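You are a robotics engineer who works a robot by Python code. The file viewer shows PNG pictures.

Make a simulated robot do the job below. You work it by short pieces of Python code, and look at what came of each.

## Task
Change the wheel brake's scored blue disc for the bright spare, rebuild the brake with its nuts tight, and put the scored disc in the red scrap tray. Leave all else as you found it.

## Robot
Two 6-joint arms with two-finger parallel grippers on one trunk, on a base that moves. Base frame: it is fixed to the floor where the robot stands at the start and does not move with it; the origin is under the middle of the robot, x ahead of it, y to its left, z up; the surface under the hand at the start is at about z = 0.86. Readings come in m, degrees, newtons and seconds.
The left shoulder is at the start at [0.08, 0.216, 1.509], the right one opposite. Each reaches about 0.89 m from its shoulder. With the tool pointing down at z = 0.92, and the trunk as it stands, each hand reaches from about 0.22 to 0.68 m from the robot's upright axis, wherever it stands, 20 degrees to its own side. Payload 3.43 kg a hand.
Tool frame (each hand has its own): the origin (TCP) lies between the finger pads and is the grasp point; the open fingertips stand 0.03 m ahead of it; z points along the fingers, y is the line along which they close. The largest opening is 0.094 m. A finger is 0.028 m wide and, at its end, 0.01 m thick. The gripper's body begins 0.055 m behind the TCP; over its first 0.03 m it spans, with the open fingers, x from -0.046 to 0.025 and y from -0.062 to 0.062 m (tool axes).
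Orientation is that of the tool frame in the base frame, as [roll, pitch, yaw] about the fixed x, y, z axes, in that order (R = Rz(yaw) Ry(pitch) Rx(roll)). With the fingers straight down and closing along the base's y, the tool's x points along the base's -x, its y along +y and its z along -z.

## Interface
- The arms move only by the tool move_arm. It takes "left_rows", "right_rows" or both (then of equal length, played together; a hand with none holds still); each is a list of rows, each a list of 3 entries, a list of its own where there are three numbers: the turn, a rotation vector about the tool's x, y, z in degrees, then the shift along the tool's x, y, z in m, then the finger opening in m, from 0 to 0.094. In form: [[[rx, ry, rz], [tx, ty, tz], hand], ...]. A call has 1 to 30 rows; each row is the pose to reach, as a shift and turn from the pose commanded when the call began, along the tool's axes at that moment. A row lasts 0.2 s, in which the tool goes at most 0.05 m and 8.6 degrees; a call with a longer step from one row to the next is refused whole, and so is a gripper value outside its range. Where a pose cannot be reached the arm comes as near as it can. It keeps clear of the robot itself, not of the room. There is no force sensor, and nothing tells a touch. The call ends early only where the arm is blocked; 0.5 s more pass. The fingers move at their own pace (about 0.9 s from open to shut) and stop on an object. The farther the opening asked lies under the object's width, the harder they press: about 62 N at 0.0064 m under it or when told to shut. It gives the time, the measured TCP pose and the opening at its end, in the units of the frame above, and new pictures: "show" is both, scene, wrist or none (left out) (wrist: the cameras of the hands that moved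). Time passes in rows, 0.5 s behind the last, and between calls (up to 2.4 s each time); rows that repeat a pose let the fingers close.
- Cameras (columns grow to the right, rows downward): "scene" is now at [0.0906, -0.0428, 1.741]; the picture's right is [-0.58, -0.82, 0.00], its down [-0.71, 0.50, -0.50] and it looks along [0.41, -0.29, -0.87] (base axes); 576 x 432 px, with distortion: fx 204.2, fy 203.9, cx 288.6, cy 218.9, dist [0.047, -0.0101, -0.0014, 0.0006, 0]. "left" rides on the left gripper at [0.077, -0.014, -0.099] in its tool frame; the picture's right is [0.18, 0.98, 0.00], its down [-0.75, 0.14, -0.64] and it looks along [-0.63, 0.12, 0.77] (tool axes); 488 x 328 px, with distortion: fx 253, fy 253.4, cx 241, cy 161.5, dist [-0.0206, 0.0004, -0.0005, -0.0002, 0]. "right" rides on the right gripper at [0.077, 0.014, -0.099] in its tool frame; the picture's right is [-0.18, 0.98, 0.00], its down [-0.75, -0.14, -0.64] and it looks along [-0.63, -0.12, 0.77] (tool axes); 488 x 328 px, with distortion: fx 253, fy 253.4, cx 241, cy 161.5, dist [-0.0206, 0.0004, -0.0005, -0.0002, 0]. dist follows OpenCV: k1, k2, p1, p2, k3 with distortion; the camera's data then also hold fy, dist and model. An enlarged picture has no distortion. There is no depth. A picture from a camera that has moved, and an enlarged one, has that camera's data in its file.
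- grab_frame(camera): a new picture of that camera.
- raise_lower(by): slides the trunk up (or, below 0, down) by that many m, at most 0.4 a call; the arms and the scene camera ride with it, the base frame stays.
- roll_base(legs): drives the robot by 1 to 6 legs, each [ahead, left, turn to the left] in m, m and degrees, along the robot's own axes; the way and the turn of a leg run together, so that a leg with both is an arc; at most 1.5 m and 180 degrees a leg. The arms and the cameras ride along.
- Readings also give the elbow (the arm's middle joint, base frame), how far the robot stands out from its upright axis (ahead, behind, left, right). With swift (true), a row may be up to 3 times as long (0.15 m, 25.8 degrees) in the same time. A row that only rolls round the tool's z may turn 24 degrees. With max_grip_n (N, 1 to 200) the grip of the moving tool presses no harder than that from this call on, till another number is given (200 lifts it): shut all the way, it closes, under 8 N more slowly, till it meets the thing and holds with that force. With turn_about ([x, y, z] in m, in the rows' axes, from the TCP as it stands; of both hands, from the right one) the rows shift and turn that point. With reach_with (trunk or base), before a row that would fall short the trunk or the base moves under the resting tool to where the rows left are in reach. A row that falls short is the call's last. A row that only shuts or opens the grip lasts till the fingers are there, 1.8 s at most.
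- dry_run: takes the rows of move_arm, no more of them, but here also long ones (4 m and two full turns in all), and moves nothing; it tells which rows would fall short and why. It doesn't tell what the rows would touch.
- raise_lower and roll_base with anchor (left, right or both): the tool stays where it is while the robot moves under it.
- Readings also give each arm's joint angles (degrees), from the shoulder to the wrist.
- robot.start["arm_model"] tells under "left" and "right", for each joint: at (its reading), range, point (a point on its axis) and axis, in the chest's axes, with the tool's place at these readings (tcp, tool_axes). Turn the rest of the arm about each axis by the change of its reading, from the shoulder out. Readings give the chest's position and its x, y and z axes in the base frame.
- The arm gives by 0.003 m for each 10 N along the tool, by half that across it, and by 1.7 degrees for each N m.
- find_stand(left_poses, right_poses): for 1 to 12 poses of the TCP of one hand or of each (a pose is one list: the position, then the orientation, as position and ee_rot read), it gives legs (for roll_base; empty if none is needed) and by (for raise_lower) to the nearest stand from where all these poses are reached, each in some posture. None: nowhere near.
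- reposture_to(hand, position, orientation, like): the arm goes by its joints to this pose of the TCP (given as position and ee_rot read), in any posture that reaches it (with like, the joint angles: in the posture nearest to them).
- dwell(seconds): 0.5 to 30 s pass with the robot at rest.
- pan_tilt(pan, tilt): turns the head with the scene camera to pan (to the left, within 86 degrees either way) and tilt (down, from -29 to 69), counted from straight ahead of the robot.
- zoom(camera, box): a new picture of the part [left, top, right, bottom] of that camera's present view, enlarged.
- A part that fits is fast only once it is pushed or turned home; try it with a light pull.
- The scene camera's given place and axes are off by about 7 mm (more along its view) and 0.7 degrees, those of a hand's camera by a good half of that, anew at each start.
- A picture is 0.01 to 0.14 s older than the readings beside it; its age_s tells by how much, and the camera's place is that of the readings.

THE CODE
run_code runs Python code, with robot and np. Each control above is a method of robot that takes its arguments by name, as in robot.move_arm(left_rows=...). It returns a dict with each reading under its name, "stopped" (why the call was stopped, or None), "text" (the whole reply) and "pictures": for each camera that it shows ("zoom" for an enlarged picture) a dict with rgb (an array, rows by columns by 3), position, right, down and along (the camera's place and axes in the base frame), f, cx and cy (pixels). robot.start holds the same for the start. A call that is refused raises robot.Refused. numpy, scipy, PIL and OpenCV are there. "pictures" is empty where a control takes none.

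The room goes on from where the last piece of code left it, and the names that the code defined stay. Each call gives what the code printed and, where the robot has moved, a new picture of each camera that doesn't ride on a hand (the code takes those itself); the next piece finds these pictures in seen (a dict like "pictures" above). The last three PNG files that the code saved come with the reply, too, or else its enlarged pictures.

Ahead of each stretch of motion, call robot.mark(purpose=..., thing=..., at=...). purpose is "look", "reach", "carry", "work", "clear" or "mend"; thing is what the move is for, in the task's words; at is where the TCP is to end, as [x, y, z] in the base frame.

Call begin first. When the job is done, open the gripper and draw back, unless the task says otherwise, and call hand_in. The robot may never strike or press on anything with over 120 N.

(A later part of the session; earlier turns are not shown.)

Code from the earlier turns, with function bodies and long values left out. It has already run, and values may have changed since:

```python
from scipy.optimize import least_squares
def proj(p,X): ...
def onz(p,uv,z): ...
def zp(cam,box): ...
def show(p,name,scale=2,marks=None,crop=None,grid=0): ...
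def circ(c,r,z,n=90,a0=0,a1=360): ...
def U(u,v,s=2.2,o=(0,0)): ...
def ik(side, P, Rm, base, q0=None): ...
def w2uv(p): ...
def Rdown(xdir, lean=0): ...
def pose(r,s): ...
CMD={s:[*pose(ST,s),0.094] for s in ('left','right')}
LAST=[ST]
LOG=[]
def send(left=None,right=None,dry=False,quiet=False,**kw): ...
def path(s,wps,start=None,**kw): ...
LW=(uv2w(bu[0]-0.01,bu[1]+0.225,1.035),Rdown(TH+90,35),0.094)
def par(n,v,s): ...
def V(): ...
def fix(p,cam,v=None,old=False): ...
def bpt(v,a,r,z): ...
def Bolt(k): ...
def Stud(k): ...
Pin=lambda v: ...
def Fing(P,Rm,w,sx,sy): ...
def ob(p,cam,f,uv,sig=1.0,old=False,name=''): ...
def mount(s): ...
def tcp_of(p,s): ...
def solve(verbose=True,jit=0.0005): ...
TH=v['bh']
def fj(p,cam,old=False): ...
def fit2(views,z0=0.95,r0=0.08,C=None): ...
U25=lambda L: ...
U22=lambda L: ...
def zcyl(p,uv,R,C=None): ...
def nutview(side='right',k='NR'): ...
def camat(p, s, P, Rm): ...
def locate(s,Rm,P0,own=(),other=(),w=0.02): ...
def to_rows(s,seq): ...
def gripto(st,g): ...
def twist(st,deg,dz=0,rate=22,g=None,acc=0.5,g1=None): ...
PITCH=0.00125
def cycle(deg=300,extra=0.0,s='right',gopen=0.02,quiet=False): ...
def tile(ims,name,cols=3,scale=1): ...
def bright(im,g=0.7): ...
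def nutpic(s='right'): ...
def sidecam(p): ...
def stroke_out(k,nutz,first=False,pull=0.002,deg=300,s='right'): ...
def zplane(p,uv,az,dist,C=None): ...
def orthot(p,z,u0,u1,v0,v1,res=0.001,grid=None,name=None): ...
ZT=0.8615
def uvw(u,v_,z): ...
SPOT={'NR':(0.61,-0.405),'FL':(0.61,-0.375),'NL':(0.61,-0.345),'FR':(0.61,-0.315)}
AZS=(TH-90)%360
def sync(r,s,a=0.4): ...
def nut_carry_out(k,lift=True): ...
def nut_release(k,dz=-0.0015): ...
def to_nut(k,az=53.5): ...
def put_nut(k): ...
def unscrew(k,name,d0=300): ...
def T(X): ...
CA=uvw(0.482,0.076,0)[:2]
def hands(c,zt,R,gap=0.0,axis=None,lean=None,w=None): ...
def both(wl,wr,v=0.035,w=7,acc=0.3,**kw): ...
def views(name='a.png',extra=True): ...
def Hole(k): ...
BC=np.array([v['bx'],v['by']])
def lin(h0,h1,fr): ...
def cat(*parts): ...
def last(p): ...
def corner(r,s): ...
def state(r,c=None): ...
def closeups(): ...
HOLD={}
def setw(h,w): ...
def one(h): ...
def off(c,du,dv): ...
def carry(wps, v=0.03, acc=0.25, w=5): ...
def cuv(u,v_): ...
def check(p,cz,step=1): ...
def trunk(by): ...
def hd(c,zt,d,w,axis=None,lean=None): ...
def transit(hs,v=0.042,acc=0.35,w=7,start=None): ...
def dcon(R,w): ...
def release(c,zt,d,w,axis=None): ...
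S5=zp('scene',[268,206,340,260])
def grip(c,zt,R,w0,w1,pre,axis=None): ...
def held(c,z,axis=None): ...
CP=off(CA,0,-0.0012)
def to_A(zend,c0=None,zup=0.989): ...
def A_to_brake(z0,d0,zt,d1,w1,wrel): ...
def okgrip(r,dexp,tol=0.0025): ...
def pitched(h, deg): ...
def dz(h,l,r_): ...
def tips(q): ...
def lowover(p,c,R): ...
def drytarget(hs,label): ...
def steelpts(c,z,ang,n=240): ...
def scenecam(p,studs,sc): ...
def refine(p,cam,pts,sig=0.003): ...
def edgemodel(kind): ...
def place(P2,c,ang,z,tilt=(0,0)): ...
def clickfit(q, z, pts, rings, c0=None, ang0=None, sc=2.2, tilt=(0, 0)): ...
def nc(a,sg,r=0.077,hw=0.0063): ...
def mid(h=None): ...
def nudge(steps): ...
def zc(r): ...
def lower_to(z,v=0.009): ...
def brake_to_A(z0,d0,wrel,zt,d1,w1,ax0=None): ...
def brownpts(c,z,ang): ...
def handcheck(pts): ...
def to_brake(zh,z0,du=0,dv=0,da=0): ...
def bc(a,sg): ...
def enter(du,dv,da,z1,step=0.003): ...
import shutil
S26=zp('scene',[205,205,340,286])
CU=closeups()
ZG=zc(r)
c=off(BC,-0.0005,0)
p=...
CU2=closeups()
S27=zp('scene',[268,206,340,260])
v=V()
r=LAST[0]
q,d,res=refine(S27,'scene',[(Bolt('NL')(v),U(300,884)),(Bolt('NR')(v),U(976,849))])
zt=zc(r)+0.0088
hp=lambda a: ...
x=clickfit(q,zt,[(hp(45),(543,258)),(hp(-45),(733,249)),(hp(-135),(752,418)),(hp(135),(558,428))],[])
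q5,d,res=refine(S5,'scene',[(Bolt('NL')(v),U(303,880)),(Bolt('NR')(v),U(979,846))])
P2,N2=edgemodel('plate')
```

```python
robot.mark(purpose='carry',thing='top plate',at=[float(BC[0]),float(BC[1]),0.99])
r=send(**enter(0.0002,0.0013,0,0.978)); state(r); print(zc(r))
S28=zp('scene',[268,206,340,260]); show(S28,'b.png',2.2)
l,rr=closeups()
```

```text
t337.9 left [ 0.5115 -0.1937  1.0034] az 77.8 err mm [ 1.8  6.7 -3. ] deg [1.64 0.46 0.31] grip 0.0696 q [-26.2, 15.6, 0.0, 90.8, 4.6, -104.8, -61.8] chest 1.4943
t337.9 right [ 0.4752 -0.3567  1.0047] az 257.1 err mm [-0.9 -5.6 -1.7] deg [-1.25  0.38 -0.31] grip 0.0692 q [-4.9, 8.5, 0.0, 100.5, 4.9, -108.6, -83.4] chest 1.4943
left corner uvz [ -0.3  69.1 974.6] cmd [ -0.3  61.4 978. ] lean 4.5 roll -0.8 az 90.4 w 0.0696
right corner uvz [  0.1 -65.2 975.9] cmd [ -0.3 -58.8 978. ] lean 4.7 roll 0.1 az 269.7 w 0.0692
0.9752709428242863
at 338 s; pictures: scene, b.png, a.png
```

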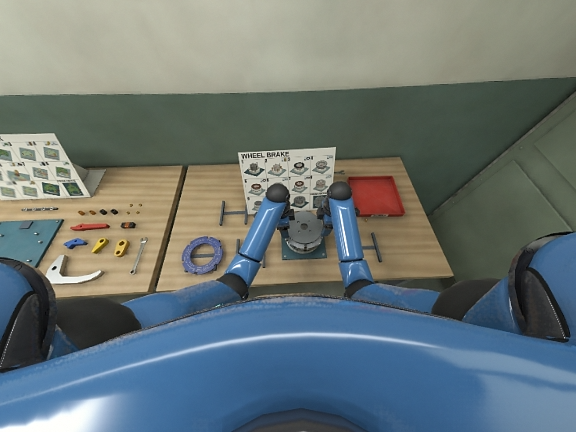

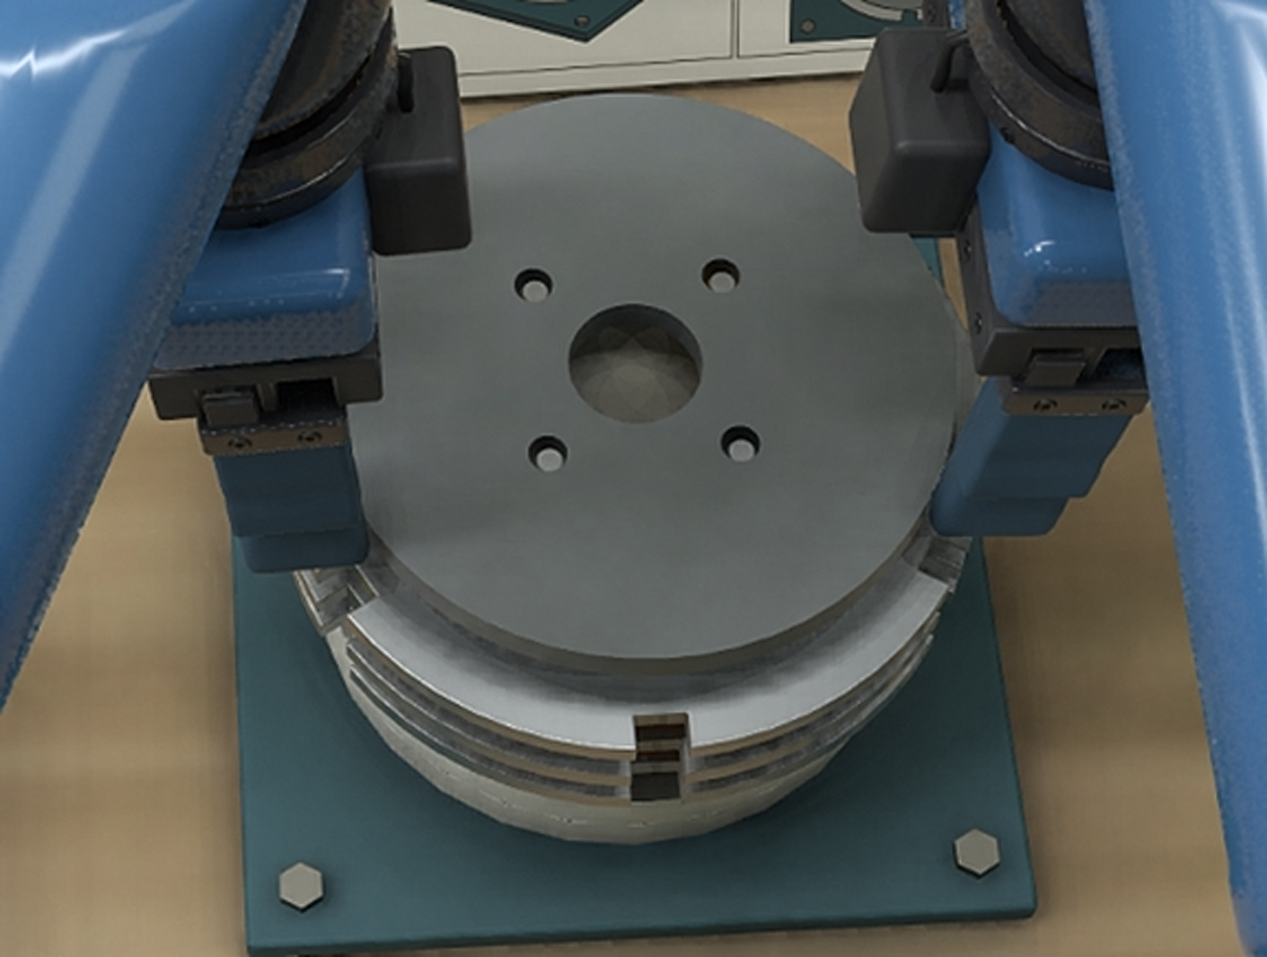

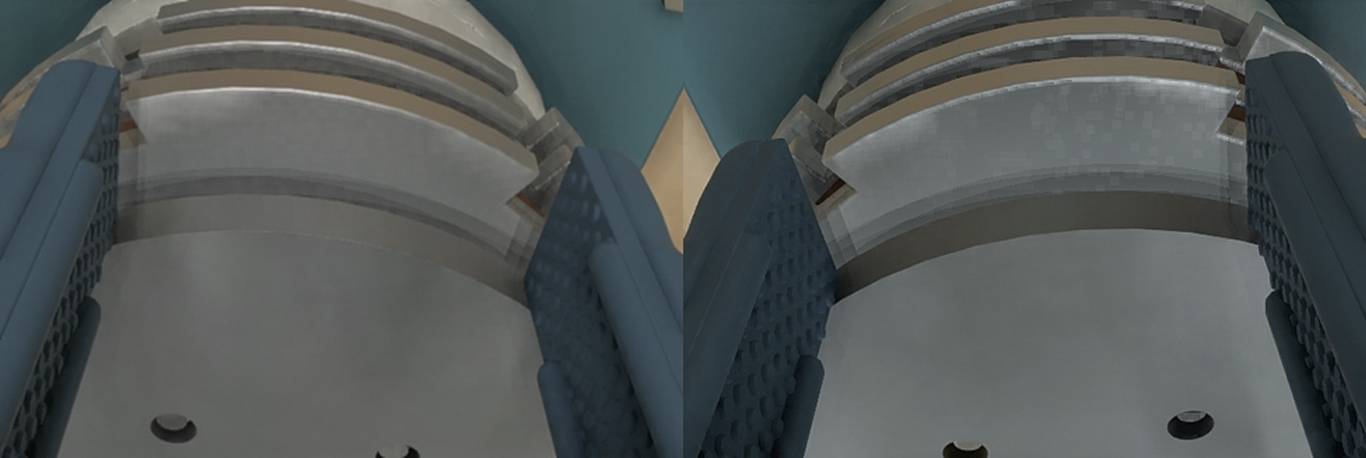

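```python
r=send(**lower_to(0.9615)); state(r); print(zc(r))
S29=zp('scene',[268,206,340,260]); show(S29,'b.png',2.2)
l,rr=closeups()
print(LW, SPOT, AZS, PITCH, HOLD)
```

```text
t339.1 left [ 0.5115 -0.1951  0.9896] az 77.8 err mm [ 1.8  5.3 -0.3] deg [1.38 0.21 0.34] grip 0.0696 q [-26.1, 15.2, 0.0, 88.6, 4.5, -102.0, -62.1] chest 1.4945
t339.1 right [ 0.4743 -0.3548  0.9903] az 257.1 err mm [-1.8 -3.7  0.4] deg [-1.37  0.31 -0.32] grip 0.0692 q [-5.0, 8.1, 0.0, 98.2, 4.8, -105.7, -83.6] chest 1.4945
left corner uvz [  0.2  67.6 960.8] cmd [ -0.3  61.4 961.5] lean 4.7 roll -0.5 az 90.4 w 0.0696
right corner uvz [ -1.1 -63.6 961.5] cmd [ -0.3 -58.8 961.5] lean 4.6 roll -0.0 az 269.7 w 0.0692
0.9611842872850653
(array([ 0.533 , -0.0594,  1.035 ]), array([[ 0.1829,  0.9748, -0.1281],
       [ 0.7985, -0.2233, -0.5591],
       [-0.5736,  0.    , -0.8192]]), 0.094) {'NR': (0.61, -0.405), 'FL': (0.61, -0.375), 'NL': (0.61, -0.345), 'FR': (0.61, -0.315)} 257.41804202980825 0.00125 {'zt': 0.8765, 'R': 0.075, 'gap': -0.0068, 'w': 0.068, 'd': np.float64(0.060132495807108)}
at 339 s; pictures: scene, b.png, a.png
```

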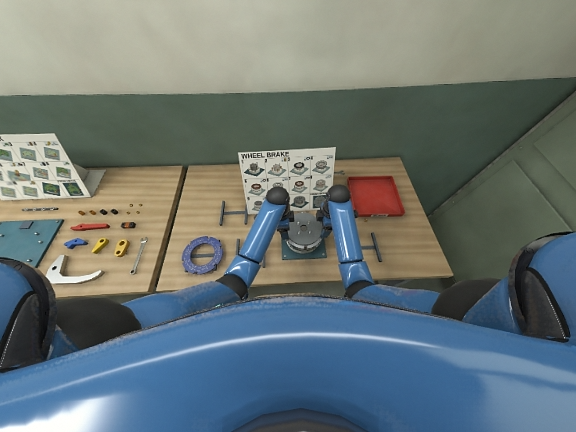

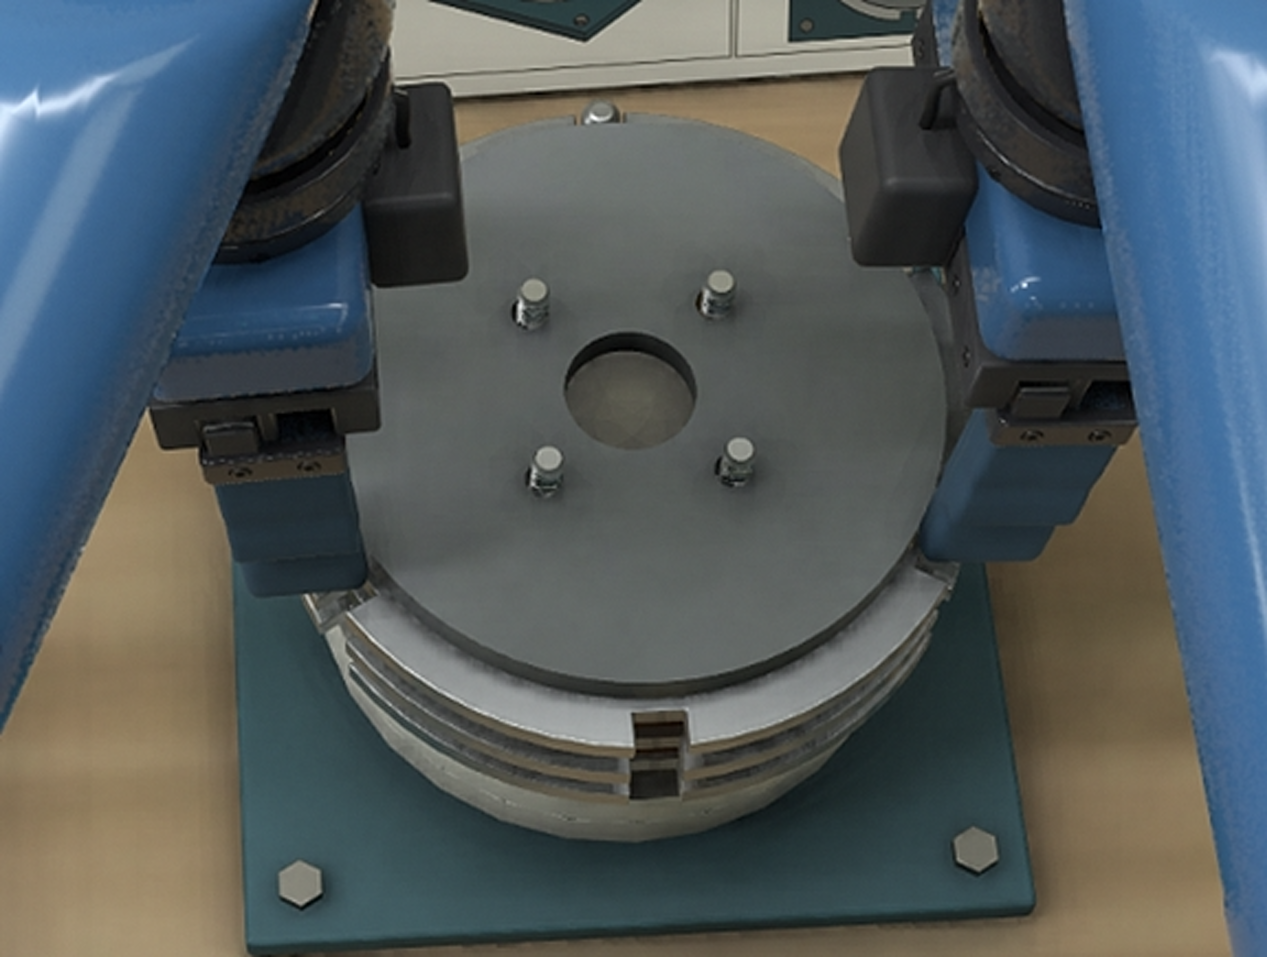

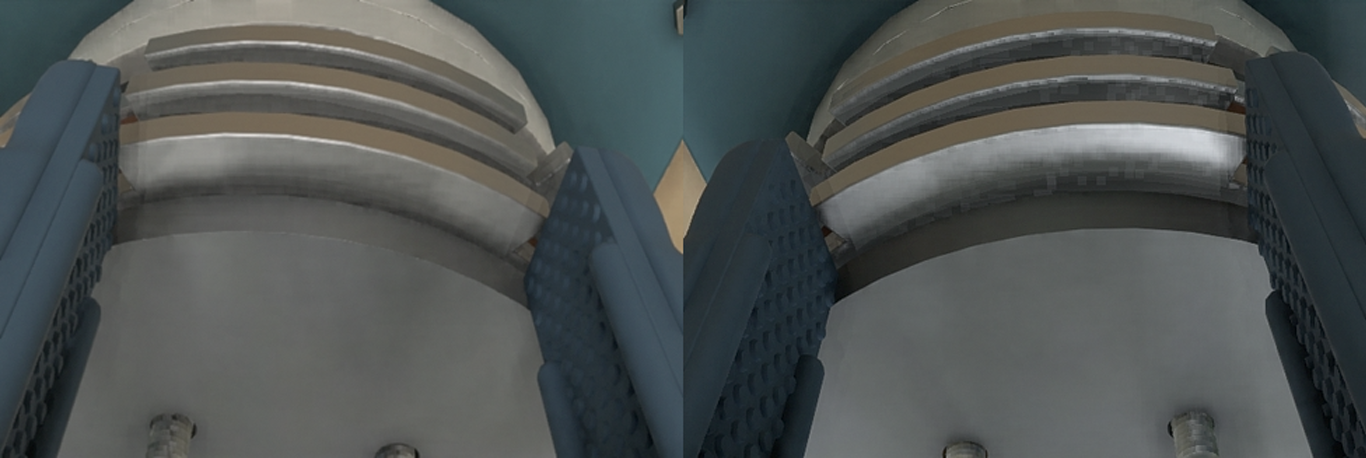

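```python
p=zp('scene',[320,195,392,249]); q=fix(p,'scene')
NUTS=[(0.609,-0.314),(0.61,-0.345),(0.61,-0.375),(0.6195,-0.4775)]
show(q,'a.png',2.2,marks=[(np.vstack([circ(uvw(u,v_,0),0.0075,ZT+0.0065,12) for u,v_ in NUTS]),(255,0,0))])
print(robot.start['text'][:3000])
```

```text
time_s: 0.0
left_position: [0.5567, -0.0413, 1.1273]
left_ee_rot: [-180.0, 0.0, 180.0]
left_grip_width: 0.094
left_joint angles: [-28.4, 34.7, 0.0, 80.6, 0.0, -115.2, 28.4]
left_elbow: [0.285, 0.1037, 1.2334]
right_position: [0.3729, -0.4786, 1.0001]
right_ee_rot: [-179.9, -0.1, 179.9]
right_grip_width: 0.0943
right_joint angles: [41.9, 6.8, 0.0, 99.3, 0.0, -106.0, -41.8]
right_elbow: [0.1406, -0.2697, 1.1542]
trunk travel left (down, up): [-0.84, 0.0]
robot x, y, heading: [0.0003, 0.0012, -0.1]
stands out: [0.608, 0.336, 0.31, 0.542]
chest position: [-0.0001, 0.0, 1.5082]
chest axes: [[1.0, 0.0, -0.0002], [0.0, 1.0, 0.0001], [0.0002, -0.0001, 1.0]]
head pan, tilt: [-35.3, 60.2]
at 339 s; pictures: a.png
```

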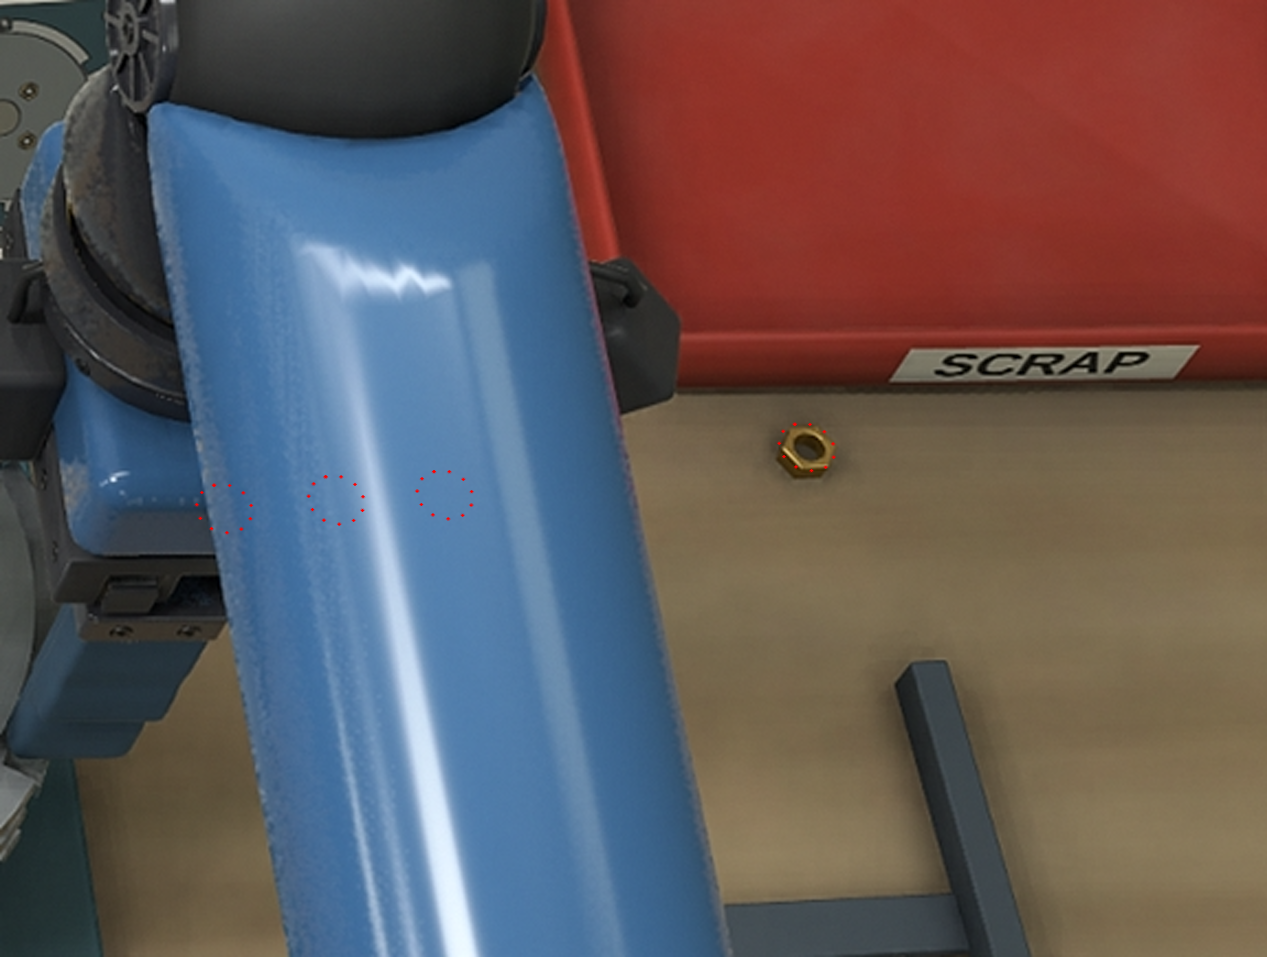

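```python
cp=LAST[0]['chest position']; print(cp)
for cz in (1.4945,1.508):
    for k in ('FR','NL','FL','NR'):
        out=[]
        for z in (1.002,1.015,1.022,1.028):
            for az in (350,53.5+150,53.5):
                q,e,ea=ik('right',np.array([*Stud(k)(v)[:2],z]),Rdown(az),(cp[0],cp[1],-12.9,cz))
            out.append((z,round(q[5],1),round(e*1000,1)))
        print(cz,k,out)
    q,e,ea=ik('left',LW[0],LW[1],(cp[0],cp[1],-12.9,cz)); print('LW',q.round(1),e)
print(robot.start['arm_model']['right']['range'])
print([ (l['time_s'], l['right_position'], l['right_ee_rot'], l['right_grip_width'], l['right_joint angles'][6]) for l in LOG[:40]])
```

```text
[0.042, -0.089, 1.4945]
1.4945 FR [(1.002, np.float64(-106.5), np.float64(0.0)), (1.015, np.float64(-108.8), np.float64(0.0)), (1.022, np.float64(-109.9), np.float64(0.0)), (1.028, np.float64(-111.0), np.float64(0.0))]
1.4945 NL [(1.002, np.float64(-108.1), np.float64(0.0)), (1.015, np.float64(-110.4), np.float64(0.0)), (1.022, np.float64(-111.6), np.float64(0.0)), (1.028, np.float64(-112.6), np.float64(0.0))]
1.4945 FL [(1.002, np.float64(-105.7), np.float64(0.0)), (1.015, np.float64(-107.9), np.float64(0.0)), (1.022, np.float64(-109.1), np.float64(0.0)), (1.028, np.float64(-110.1), np.float64(0.0))]
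1.4945 NR [(1.002, np.float64(-108.8), np.float64(0.0)), (1.015, np.float64(-111.0), np.float64(0.0)), (1.022, np.float64(-112.3), np.float64(0.0)), (1.028, np.float64(-113.3), np.float64(0.0))]
LW [   5.8    7.     0.   101.1   36.9 -108.1  -84. ] 1.4763357390320323e-14
1.508 FR [(1.002, np.float64(-104.2), np.float64(0.0)), (1.015, np.float64(-106.5), np.float64(0.0)), (1.022, np.float64(-107.7), np.float64(0.0)), (1.028, np.float64(-108.7), np.float64(0.0))]
1.508 NL [(1.002, np.float64(-105.8), np.float64(0.0)), (1.015, np.float64(-108.0), np.float64(0.0)), (1.022, np.float64(-109.2), np.float64(0.0)), (1.028, np.float64(-110.3), np.float64(0.0))]
1.508 FL [(1.002, np.float64(-103.4), np.float64(0.0)), (1.015, np.float64(-105.6), np.float64(0.0)), (1.022, np.float64(-106.8), np.float64(0.0)), (1.028, np.float64(-107.8), np.float64(0.0))]
1.508 NR [(1.002, np.float64(-106.4), np.float64(0.0)), (1.015, np.float64(-108.7), np.float64(0.0)), (1.022, np.float64(-109.9), np.float64(0.0)), (1.028, np.float64(-110.9), np.float64(0.0))]
LW [   5.8    6.6    0.    99.1   36.4 -106.2  -85.5] 2.6790731091188404e-09
[[-107.0, 107.0], [-66.0, 124.0], [0.0, 0.0], [2.0, 147.0], [-164.0, 164.0], [-115.0, 115.0], [-172.0, 172.0]]
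[(7.2, [0.4669, -0.2969, 1.0489], [180.0, 0.5, 52.0], 0.03, 131.0), (8.6, [0.4662, -0.2936, 0.9997], [179.9, 0.1, 53.4], 0.0229, 130.0), (11.1, [0.4663, -0.2936, 1.0013], [-179.8, 0.1, 98.3], 0.0121, 85.2), (14.3, [0.4659, -0.2932, 1.002], [179.8, 0.0, -6.4], 0.0121, -170.2), (21.9, [0.4661, -0.2935, 1.0044], [179.8, 0.1, -6.5], 0.012, -170.1), (30.0, [0.4663, -0.2935, 1.0048], [179.7, 0.0, -6.5], 0.012, -170.1), (37.7, [0.4653, -0.2942, 1.008], [179.9, -0.1, -6.4], 0.012, -170.2), (41.5, [0.468, -0.2944, 1.0043], [-179.9, 0.4, 53.3], 0.02, 129.9), (45.5, [0.4657, -0.2929, 1.0057], [179.8, -0.3, -6.4], 0.0117, -170.2), (53.9, [0.4659, -0.2929, 1.0059], [179.9, 0.1, -6.5], 0.0117, -170.0), (54.8, [0.4673, -0.2921, 1.0209], [179.9, 0.0, -6.5], 0.0117, -169.9), (58.6, [0.5059, -0.5276, 0.8932], [-180.0, -0.2, -102.6], 0.0117, -103.3), (59.4, [0.5062, -0.5282, 0.8912], [-180.0, -0.2, -102.6], 0.0219, -103.3), (65.9, [0.521, -0.2579, 1.0004], [-179.9, 0.2, 53.5], 0.0219, 134.0), (69.9, [0.5203, -0.2597, 1.0008], [179.8, 0.0, -6.2], 0.0118, -166.3), (77.3, [0.5195, -0.2591, 1.0006], [-179.9, 0.1, -6.6], 0.0118, -166.1), (85.1, [0.5186, -0.2596, 1.0008], [179.9, 0.0, -6.6], 0.0118, -166.0), (92.8, [0.5198, -0.2591, 1.0022], [180.0, 0.3, -6.3], 0.0118, -166.4), (100.2, [0.5201, -0.2591, 1.0072], [179.9, 0.2, -6.3], 0.0118, -166.3), (104.1, [0.5127, -0.4984, 0.893], [-179.8, -0.1, -102.4], 0.0117, -99.7), (104.8, [0.5137, -0.4978, 0.8918], [-179.9, -0.1, -102.4], 0.0218, -99.7), (111.3, [0.4745, -0.2488, 1.001], [-179.9, 0.1, 53.7], 0.0218, 135.8), (115.3, [0.4747, -0.249, 1.0007], [-180.0, 0.2, -6.5], 0.012, -164.0), (122.7, [0.4743, -0.2493, 1.0023], [-180.0, 0.2, -6.5], 0.012, -164.1), (130.3, [0.4756, -0.249, 1.0028], [-180.0, 0.3, -6.5], 0.012, -164.0), (137.7, [0.4759, -0.249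, 1.0026], [179.9, 0.1, -6.6], 0.012, -163.9), (145.2, [0.476, -0.2509, 1.0066], [-179.9, 0.0, -6.5], 0.012, -164.1), (149.0, [0.521, -0.4706, 0.8933], [-179.8, -0.1, -102.5], 0.012, -96.5), (150.1, [0.5209, -0.4718, 0.8902], [-179.8, -0.1, -102.4], 0.0218, -96.5), (156.3, [0.5107, -0.3034, 1.0001], [179.9, 0.0, 53.6], 0.0218, 128.3), (160.2, [0.5106, -0.3042, 1.0021], [179.8, -0.1, -10.1], 0.012, -167.9), (167.8, [0.5093, -0.3034, 1.0037], [179.9, 0.0, -10.6], 0.0121, -167.6), (175.7, [0.5097, -0.3032, 1.0022], [-179.9, 0.1, -10.2], 0.0121, -168.0), (183.4, [0.5096, -0.3031, 1.0021], [180.0, 0.2, -10.6], 0.0121, -167.5), (191.2, [0.5105, -0.3037, 1.0057], [179.9, 0.1, -10.5], 0.012, -167.7), (195.0, [0.5268, -0.4406, 0.8916], [-179.8, -0.1, -102.5], 0.012, -92.7), (196.1, [0.5264, -0.4403, 0.8917], [-179.8, -0.1, -102.5], 0.0217, -92.7), (198.9, [0.471, -0.3769, 1.0339], [-179.8, 6.0, -102.4], 0.05, -86.7), (201.4, [0.4741, -0.3619, 0.9887], [-179.9, 5.4, -102.5], 0.05, -84.7), (202.6, [0.474, -0.3615, 0.994], [179.9, 4.8, -102.5], 0.0501, -84.4)]
at 339 s; pictures: none, as the robot has not moved
```

```python
m,ax=mid()
h1=hd(m[:2],0.9622,0.069,0.07); h2=hd(m[:2],0.967,0.080,0.07)
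p1=cat(lin(CMD,h1,[0.5,1]),lin(h1,h2,[1]))
nu,nv=NUTS[0]
L=path('left',[(h2['left'][0]+uvw(0,0.04,0.025),Rdown(TH+90,12),0.075),(LW[0],LW[1],0.094)],start=list(h2['left']),v=0.04,w=7,acc=0.4)
Rr=path('right',[(uvw(0.58,-0.298,0.99),Rdown(AZS,2),0.04),(uvw(nu,nv,0.945),Rdown(AZS),0.022),(uvw(nu,nv,0.912),Rdown(AZS),0.022)],start=list(h2['right']),v=0.035,w=7,acc=0.35)
print(len(L),len(Rr))
for q_ in Rr: print(np.round(w2uv(q_[0]),3),round(q_[2],3))
robot.mark(purpose='clear',thing='top plate',at=[float(x) for x in h2['right'][0]])
r=send(**p1)
robot.mark(purpose='reach',thing='nut',at=[float(x) for x in uvw(nu,nv,ZT+0.0305)])
r=send(left=L,right=Rr)
p=zp('right',[170,60,310,154]); q=camat(p,'right',*pose(r,'right'))
show(q,'a.png',2,marks=[(np.vstack([circ(uvw(u,v_,0),0.0075,ZT+0.0065,12) for u,v_ in NUTS]),(255,0,0))])
S30=zp('scene',[268,206,340,260]); show(S30,'b.png',2.2)
```

```text
7 7
[ 0.546 -0.264  0.995] 0.067
[ 0.558 -0.278  0.994] 0.058
[ 0.581 -0.298  0.99 ] 0.04
[ 0.602 -0.311  0.967] 0.029
[ 0.609 -0.314  0.938] 0.022
[ 0.609 -0.314  0.919] 0.022
[ 0.609 -0.314  0.912] 0.022
t340.9 left [ 0.5138 -0.182   0.9959] az 77.3 err mm [-0.2 -1.   0.5] deg [-0.26 -0.25 -0.09] grip 0.0701 q [-24.2, 13.7, 0.0, 91.8, 5.7, -102.6, -64.2] chest 1.4943
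t340.9 right [ 0.4705 -0.3702  0.9947] az 257.4 err mm [-1.2  0.2 -0.7] deg [-0.22 -0.05 -0.03] grip 0.0697 q [-2.4, 7.9, 0.0, 99.4, 6.0, -106.9, -86.3] chest 1.4943
t342.8 left [ 0.5331 -0.0608  1.0333] az 77.5 err mm [ 0.1 -1.4 -1.7] deg [-0.27  0.15  0.34] grip 0.0926 q [5.8, 6.7, 0.0, 101.4, 37.1, -107.9, -83.6] chest 1.494
t342.8 right [ 0.5267 -0.4396  0.9116] az 257.5 err mm [ 0.7 -0.5 -0.4] deg [-0.23  0.36  0.08] grip 0.0216 q [2.0, 19.4, 0.0, 68.9, -0.2, -88.4, -92.5] chest 1.494
at 343 s; pictures: scene, a.png, b.png
```

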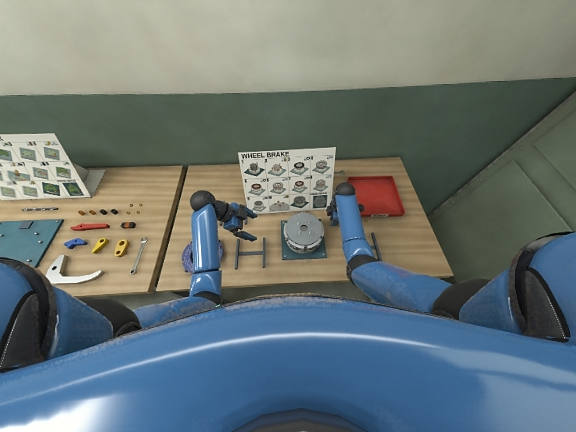

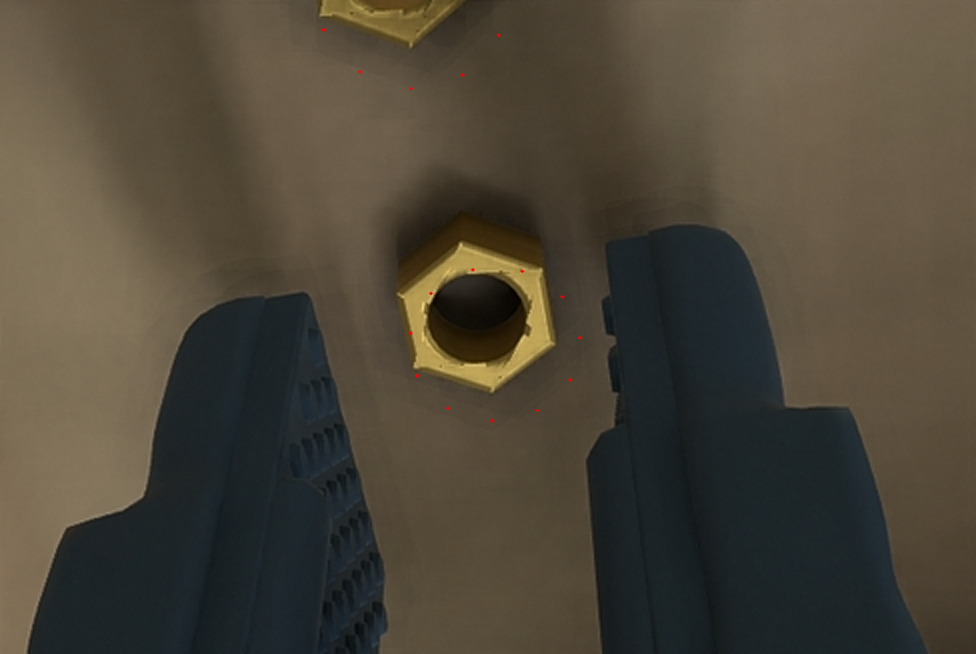

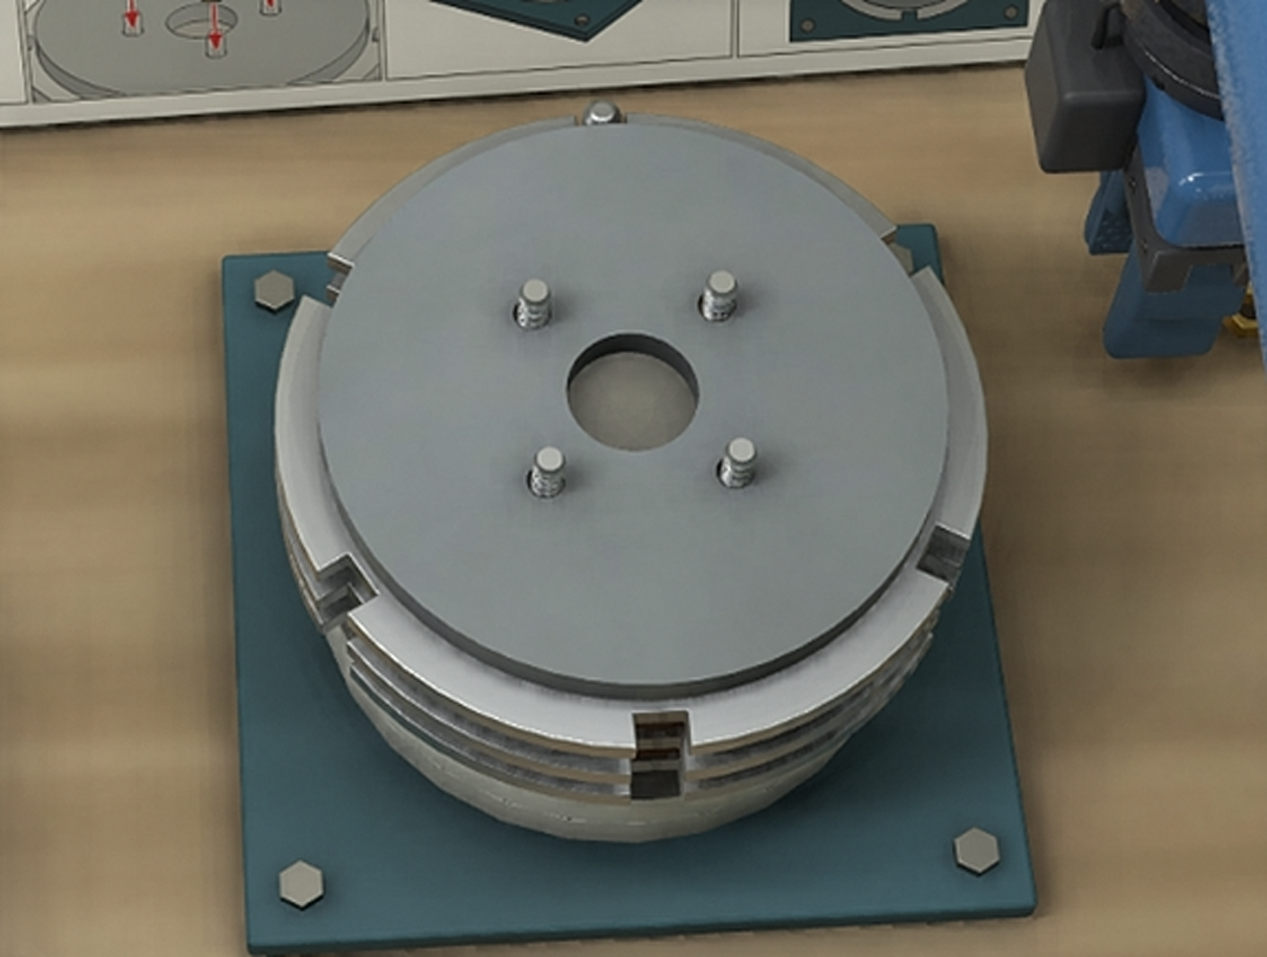

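```python
def hexfit(q,px,z,sc=2,freez=False,R=0.0075):
    # px: the top face's corners in order, as far as seen (None where hidden)
    idx=[i for i,a in enumerate(px) if a is not None]; uv=np.array([U(*px[i],sc) for i in idx])
    X=onz(q,uv,z); best=None
    for sg in (1,-1):
        c0=X[:,:2].mean(0); a0=np.degrees(np.arctan2(*(X[0,:2]-c0)[::-1]))-sg*60*idx[0]
        def M(x):
            a=np.radians(x[2]+sg*60*np.array(idx)); return np.c_[x[0]+R*np.cos(a),x[1]+R*np.sin(a),np.full(len(idx),x[3] if freez else z)]
        s=least_squares(lambda x:(proj(q,M(x))-uv).ravel(),[*c0,a0,z],x_scale=[.001,.001,1,.001])
        if best is None or s.cost<best.cost: best=s
    x=best.x; print('hex uv',np.round(w2uv(np.array([x[0],x[1],x[3]])),4),'corner az %.1f (table %.1f)'%(x[2]%60,(x[2]-TH)%60),'res %.1f'%np.abs(best.fun).max()); return x
pN=p; qN=q
px=[(461,243),(542,268),(554,342),(493,391),(414,366),(399,292)]
x=hexfit(q,px,ZT+0.0065); x2=hexfit(q,px,ZT+0.0065,freez=True)
print('TCP',w2uv(pose(LAST[0],'right')[0]), 'cmd',w2uv(CMD['right'][0]))
p2=zp('right',[170,0,310,94]); q2=camat(p2,'right',*pose(LAST[0],'right')); show(q2,'a.png',2)
```

```text
hex uv [ 0.61   -0.3169  0.868 ] corner az 17.6 (table 30.2) res 2.1
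hex uv [ 0.6105 -0.3141  0.8624] corner az 17.6 (table 30.2) res 0.8
TCP [ 0.6098 -0.3143  0.9116] cmd [ 0.609 -0.314  0.912]
at 343 s; pictures: a.png
```

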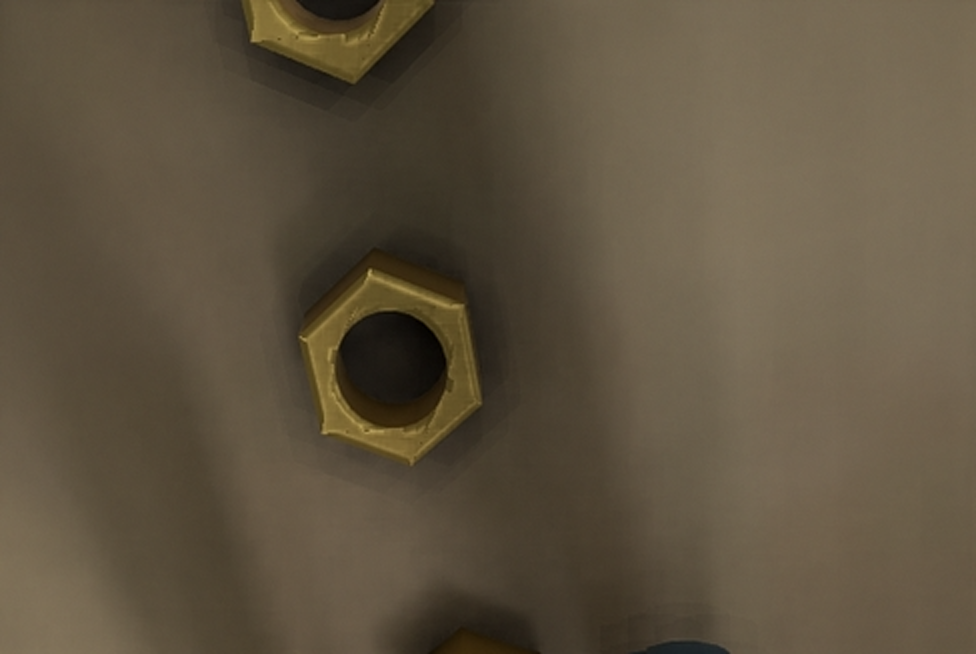

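```python
def pick_nut(u,v_,az=None,z=None):
    st=CMD['right']; Rm=st[1] if az is None else Rdown(az); z=ZT+0.0312 if z is None else z
    seq=path('right',[(uvw(u,v_,z+0.008),Rm,st[2]),(uvw(u,v_,z),Rm,st[2])],v=0.012,w=6,acc=0.5)
    seq+=gripto(seq[-1],0.0)
    return send(right=seq)
r=pick_nut(0.6097,-0.3157)
print(w2uv(pose(r,'right')[0]))
pH=nutpic(); show(pH,'a.png',2)
RG=r
```

```text
t344.6 right [ 0.5279 -0.4413  0.892 ] az 257.5 err mm [ 1.6 -0.4 -0.7] deg [-0.23  0.36  0.08] grip 0.0119 q [2.3, 20.3, 0.0, 63.9, -0.2, -84.4, -92.7] chest 1.494
[ 0.6114 -0.3157  0.892 ]
at 345 s; pictures: scene, a.png
```

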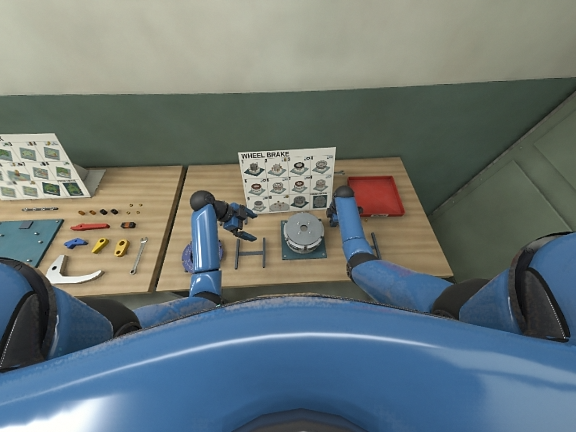

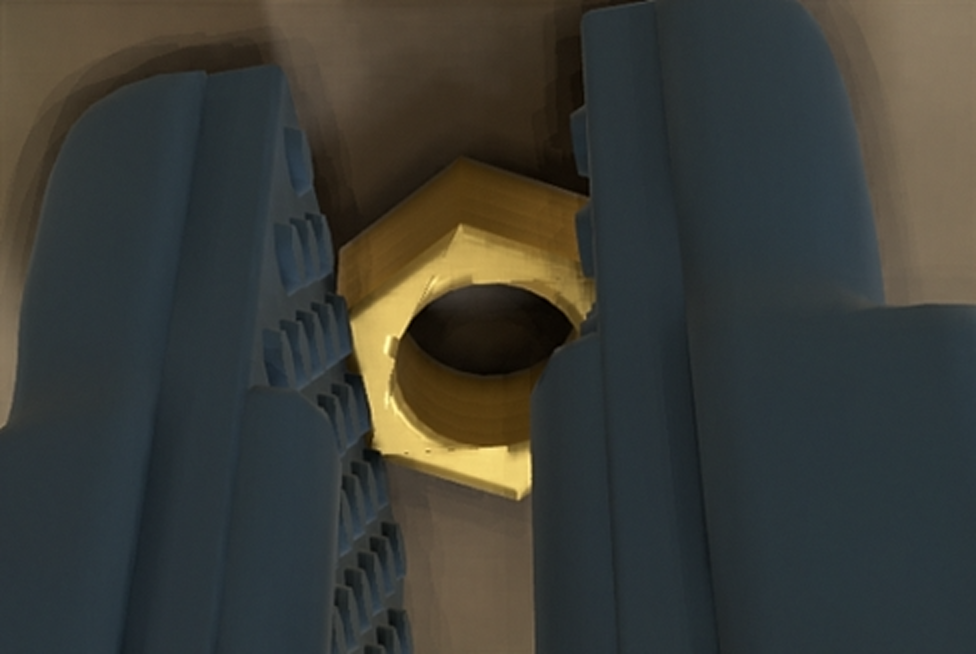

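```python
qH=camat(pH,'right',*pose(RG,'right'))
px=[(461,224),None,None,(519,498),(376,452),(346,310)]
for fz in (False,True):
    x=hexfit(qH,px,ZT+0.0065,freez=fz); P,Rm=pose(RG,'right'); print('in hand',np.round(Rm.T@(np.array([x[0],x[1],x[3]])-P)*1000,2))
def pics(o,n):
    if isinstance(o,dict) and 'rgb' in o: yield n,o
    elif isinstance(o,(list,tuple)) and len(o)<50:
        for i,a in enumerate(o): yield from pics(a,n+'[%d]'%i)
    elif isinstance(o,dict) and len(o)<60:
        for k_,a in o.items(): yield from pics(a,n+'[%r]'%(k_,))
al=[]
for n,o in list(globals().items()):
    if n.startswith('_'): continue
    for nm,pp in pics(o,n):
        if pp['position'][2]<1.3: al.append((nm,round(pp['f']),np.round(pp['position'],3).tolist()))
print(al)
print(v)
```

```text
hex uv [ 0.6106 -0.3164  0.868 ] corner az 17.0 (table 29.6) res 3.5
in hand [ 0.6   0.67 24.01]
hex uv [ 0.6112 -0.3137  0.8634] corner az 17.1 (table 29.6) res 2.9
in hand [-2.16  0.04 28.57]
[('pl', 253, [0.477, -0.057, 1.228]), ('pr', 253, [0.297, -0.465, 1.099]), ('RB', 359, [0.297, -0.465, 1.099]), ('LB', 845, [0.477, -0.057, 1.228]), ('q', 878, [0.498, -0.508, 1.007]), ('L1', 253, [0.495, -0.252, 1.227]), ('R1', 253, [0.227, -0.61, 1.098]), ('p', 878, [0.497, -0.512, 1.011]), ('RZ', 745, [0.227, -0.61, 1.098]), ('RZ2', 822, [0.227, -0.61, 1.098]), ('LB1', 642, [0.495, -0.252, 1.227]), ('R2', 253, [0.526, -0.245, 1.148]), ('L2', 253, [0.545, 0.06, 1.072]), ('R2z', 730, [0.526, -0.245, 1.148]), ('L2z', 514, [0.545, 0.06, 1.072]), ('L2n', 974, [0.545, 0.06, 1.072]), ('qn', 974, [0.547, 0.055, 1.07]), ('qr', 730, [0.523, -0.247, 1.144]), ('pa', 878, [0.567, -0.249, 1.1]), ('pb', 1183, [0.546, 0.06, 1.072]), ('ql', 1183, [0.547, 0.056, 1.07]), ('l', 635, [0.514, -0.11, 1.083]), ('ims2[0]', 2469,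 [0.546, 0.06, 1.071]), ('ims2[1]', 2469, [0.546, 0.06, 1.072]), ("PLACED['NR'][0]", 878, [0.475, -0.6, 0.991]), ("PLACED['FL'][0]", 878, [0.484, -0.571, 0.992]), ("PLACED['NL'][0]", 878, [0.49, -0.544, 0.991]), ("PLACED['FR'][0]", 878, [0.495, -0.513, 0.992]), ('p5', 1535, [0.596, -0.282, 1.106]), ('RS', 253, [0.495, -0.513, 0.992]), ('qpl', 253, [0.48, -0.054, 1.223]), ('qR1', 253, [0.23, -0.611, 1.094]), ('qpr', 253, [0.302, -0.465, 1.095]), ('L3', 433, [0.519, -0.087, 1.082]), ('R3', 433, [0.437, -0.459, 1.084]), ('L4', 433, [0.517, -0.106, 1.086]), ('R4', 433, [0.442, -0.442, 1.086]), ('CU[0]', 635, [0.508, 0.133, 0.996]), ('CU[1]', 635, [0.435, -0.195, 0.996]), ('CU2[0]', 635, [0.515, -0.113, 1.109]), ('CU2[1]', 635, [0.442, -0.44, 1.11]), ('p2', 870, [0.497, -0.512, 1.011]), ('CU3[0]', 635, [0.516, -0.112, 1.119]), ('CU3[1]', 635, [0.443, -0.438, 1.119]), ('L7', 433, [0.517, -0.094, 1.064]), ('R7', 433, [0.439, -0.453, 1.064]), ('CUB[0]', 635, [0.589, 0.352, 0.989]), ('CUB[1]', 635, [0.448, 0.008, 0.994]), ('rr', 635, [0.442, -0.436, 1.083]), ('L14', 683, [0.368, -0.332, 0.994]), ('R14', 683, [0.354, -0.72, 0.994]), ('q2', 870, [0.498, -0.508, 1.007]), ('pN', 878, [0.497, -0.512, 1.011]), ('qN', 878, [0.498, -0.508, 1.007]), ('pH', 1535, [0.497, -0.514, 0.992]), ('qH', 1535, [0.499, -0.51, 0.988])]
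{'left_tx': np.float64(-0.00018427211838339743), 'left_rx': np.float64(-0.08711415708863227), 'left_ty': np.float64(-0.0007294938384816634), 'left_ry': np.float64(0.3641897111412081), 'left_tz': np.float64(0.004909497998942583), 'left_rz': np.float64(0.2813707981888903), 'right_tx': np.float64(-2.7560277409124494e-05), 'right_rx': np.float64(-0.08478938355760754), 'right_ty': np.float64(0.0001970038089162125), 'right_ry': np.float64(0.34430235425310757), 'right_tz': np.float64(0.005294839600079058), 'right_rz': np.float64(-0.29757031455094823), 'scene_tx': np.float64(-0.003045471657790467), 'scene_rx': np.float64(-0.33566357399642877), 'scene_ty': np.float64(0.004367763001586487), 'scene_ry': np.float64(-0.20169163146882924), 'scene_tz': np.float64(-0.017752741371076), 'scene_rz': np.float64(-0.2508909161341782), 'bx': np.float64(0.49288507376103097), 'by': np.float64(-0.2770494312506883), 'bh': np.float64(-12.586620731010427), 'bolt': np.float64(0.0851753575253313), 'zbolt': np.float64(0.8736880960148109), 'rstud': np.float64(0.031910431758877374), 'zstud': np.float64(0.9808034105988417), 'rpin': np.float64(0.0837605004925553), 'zpin': np.float64(0.9613521667285095), 'ox': np.float64(0.0004066480950553398), 'oy': np.float64(0.00014474518484696968), 'oh': np.float64(0.006626700841956715), 'fw': np.float64(0.013957410938987634), 'fgap': np.float64(0.0009343989098110708), 'ftip': np.float64(0.029832286575067993), 'zpl': np.float64(0.9688076880362897)}
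at 345 s; pictures: none, as the robot has not moved
```

```python
p=zp('scene',[232,142,342,218]); show(p,'a.png',2.4)
p=zp('scene',[284,172,338,214]); show(p,'b.png',2)
```

```text
at 345 s; pictures: a.png, b.png
```

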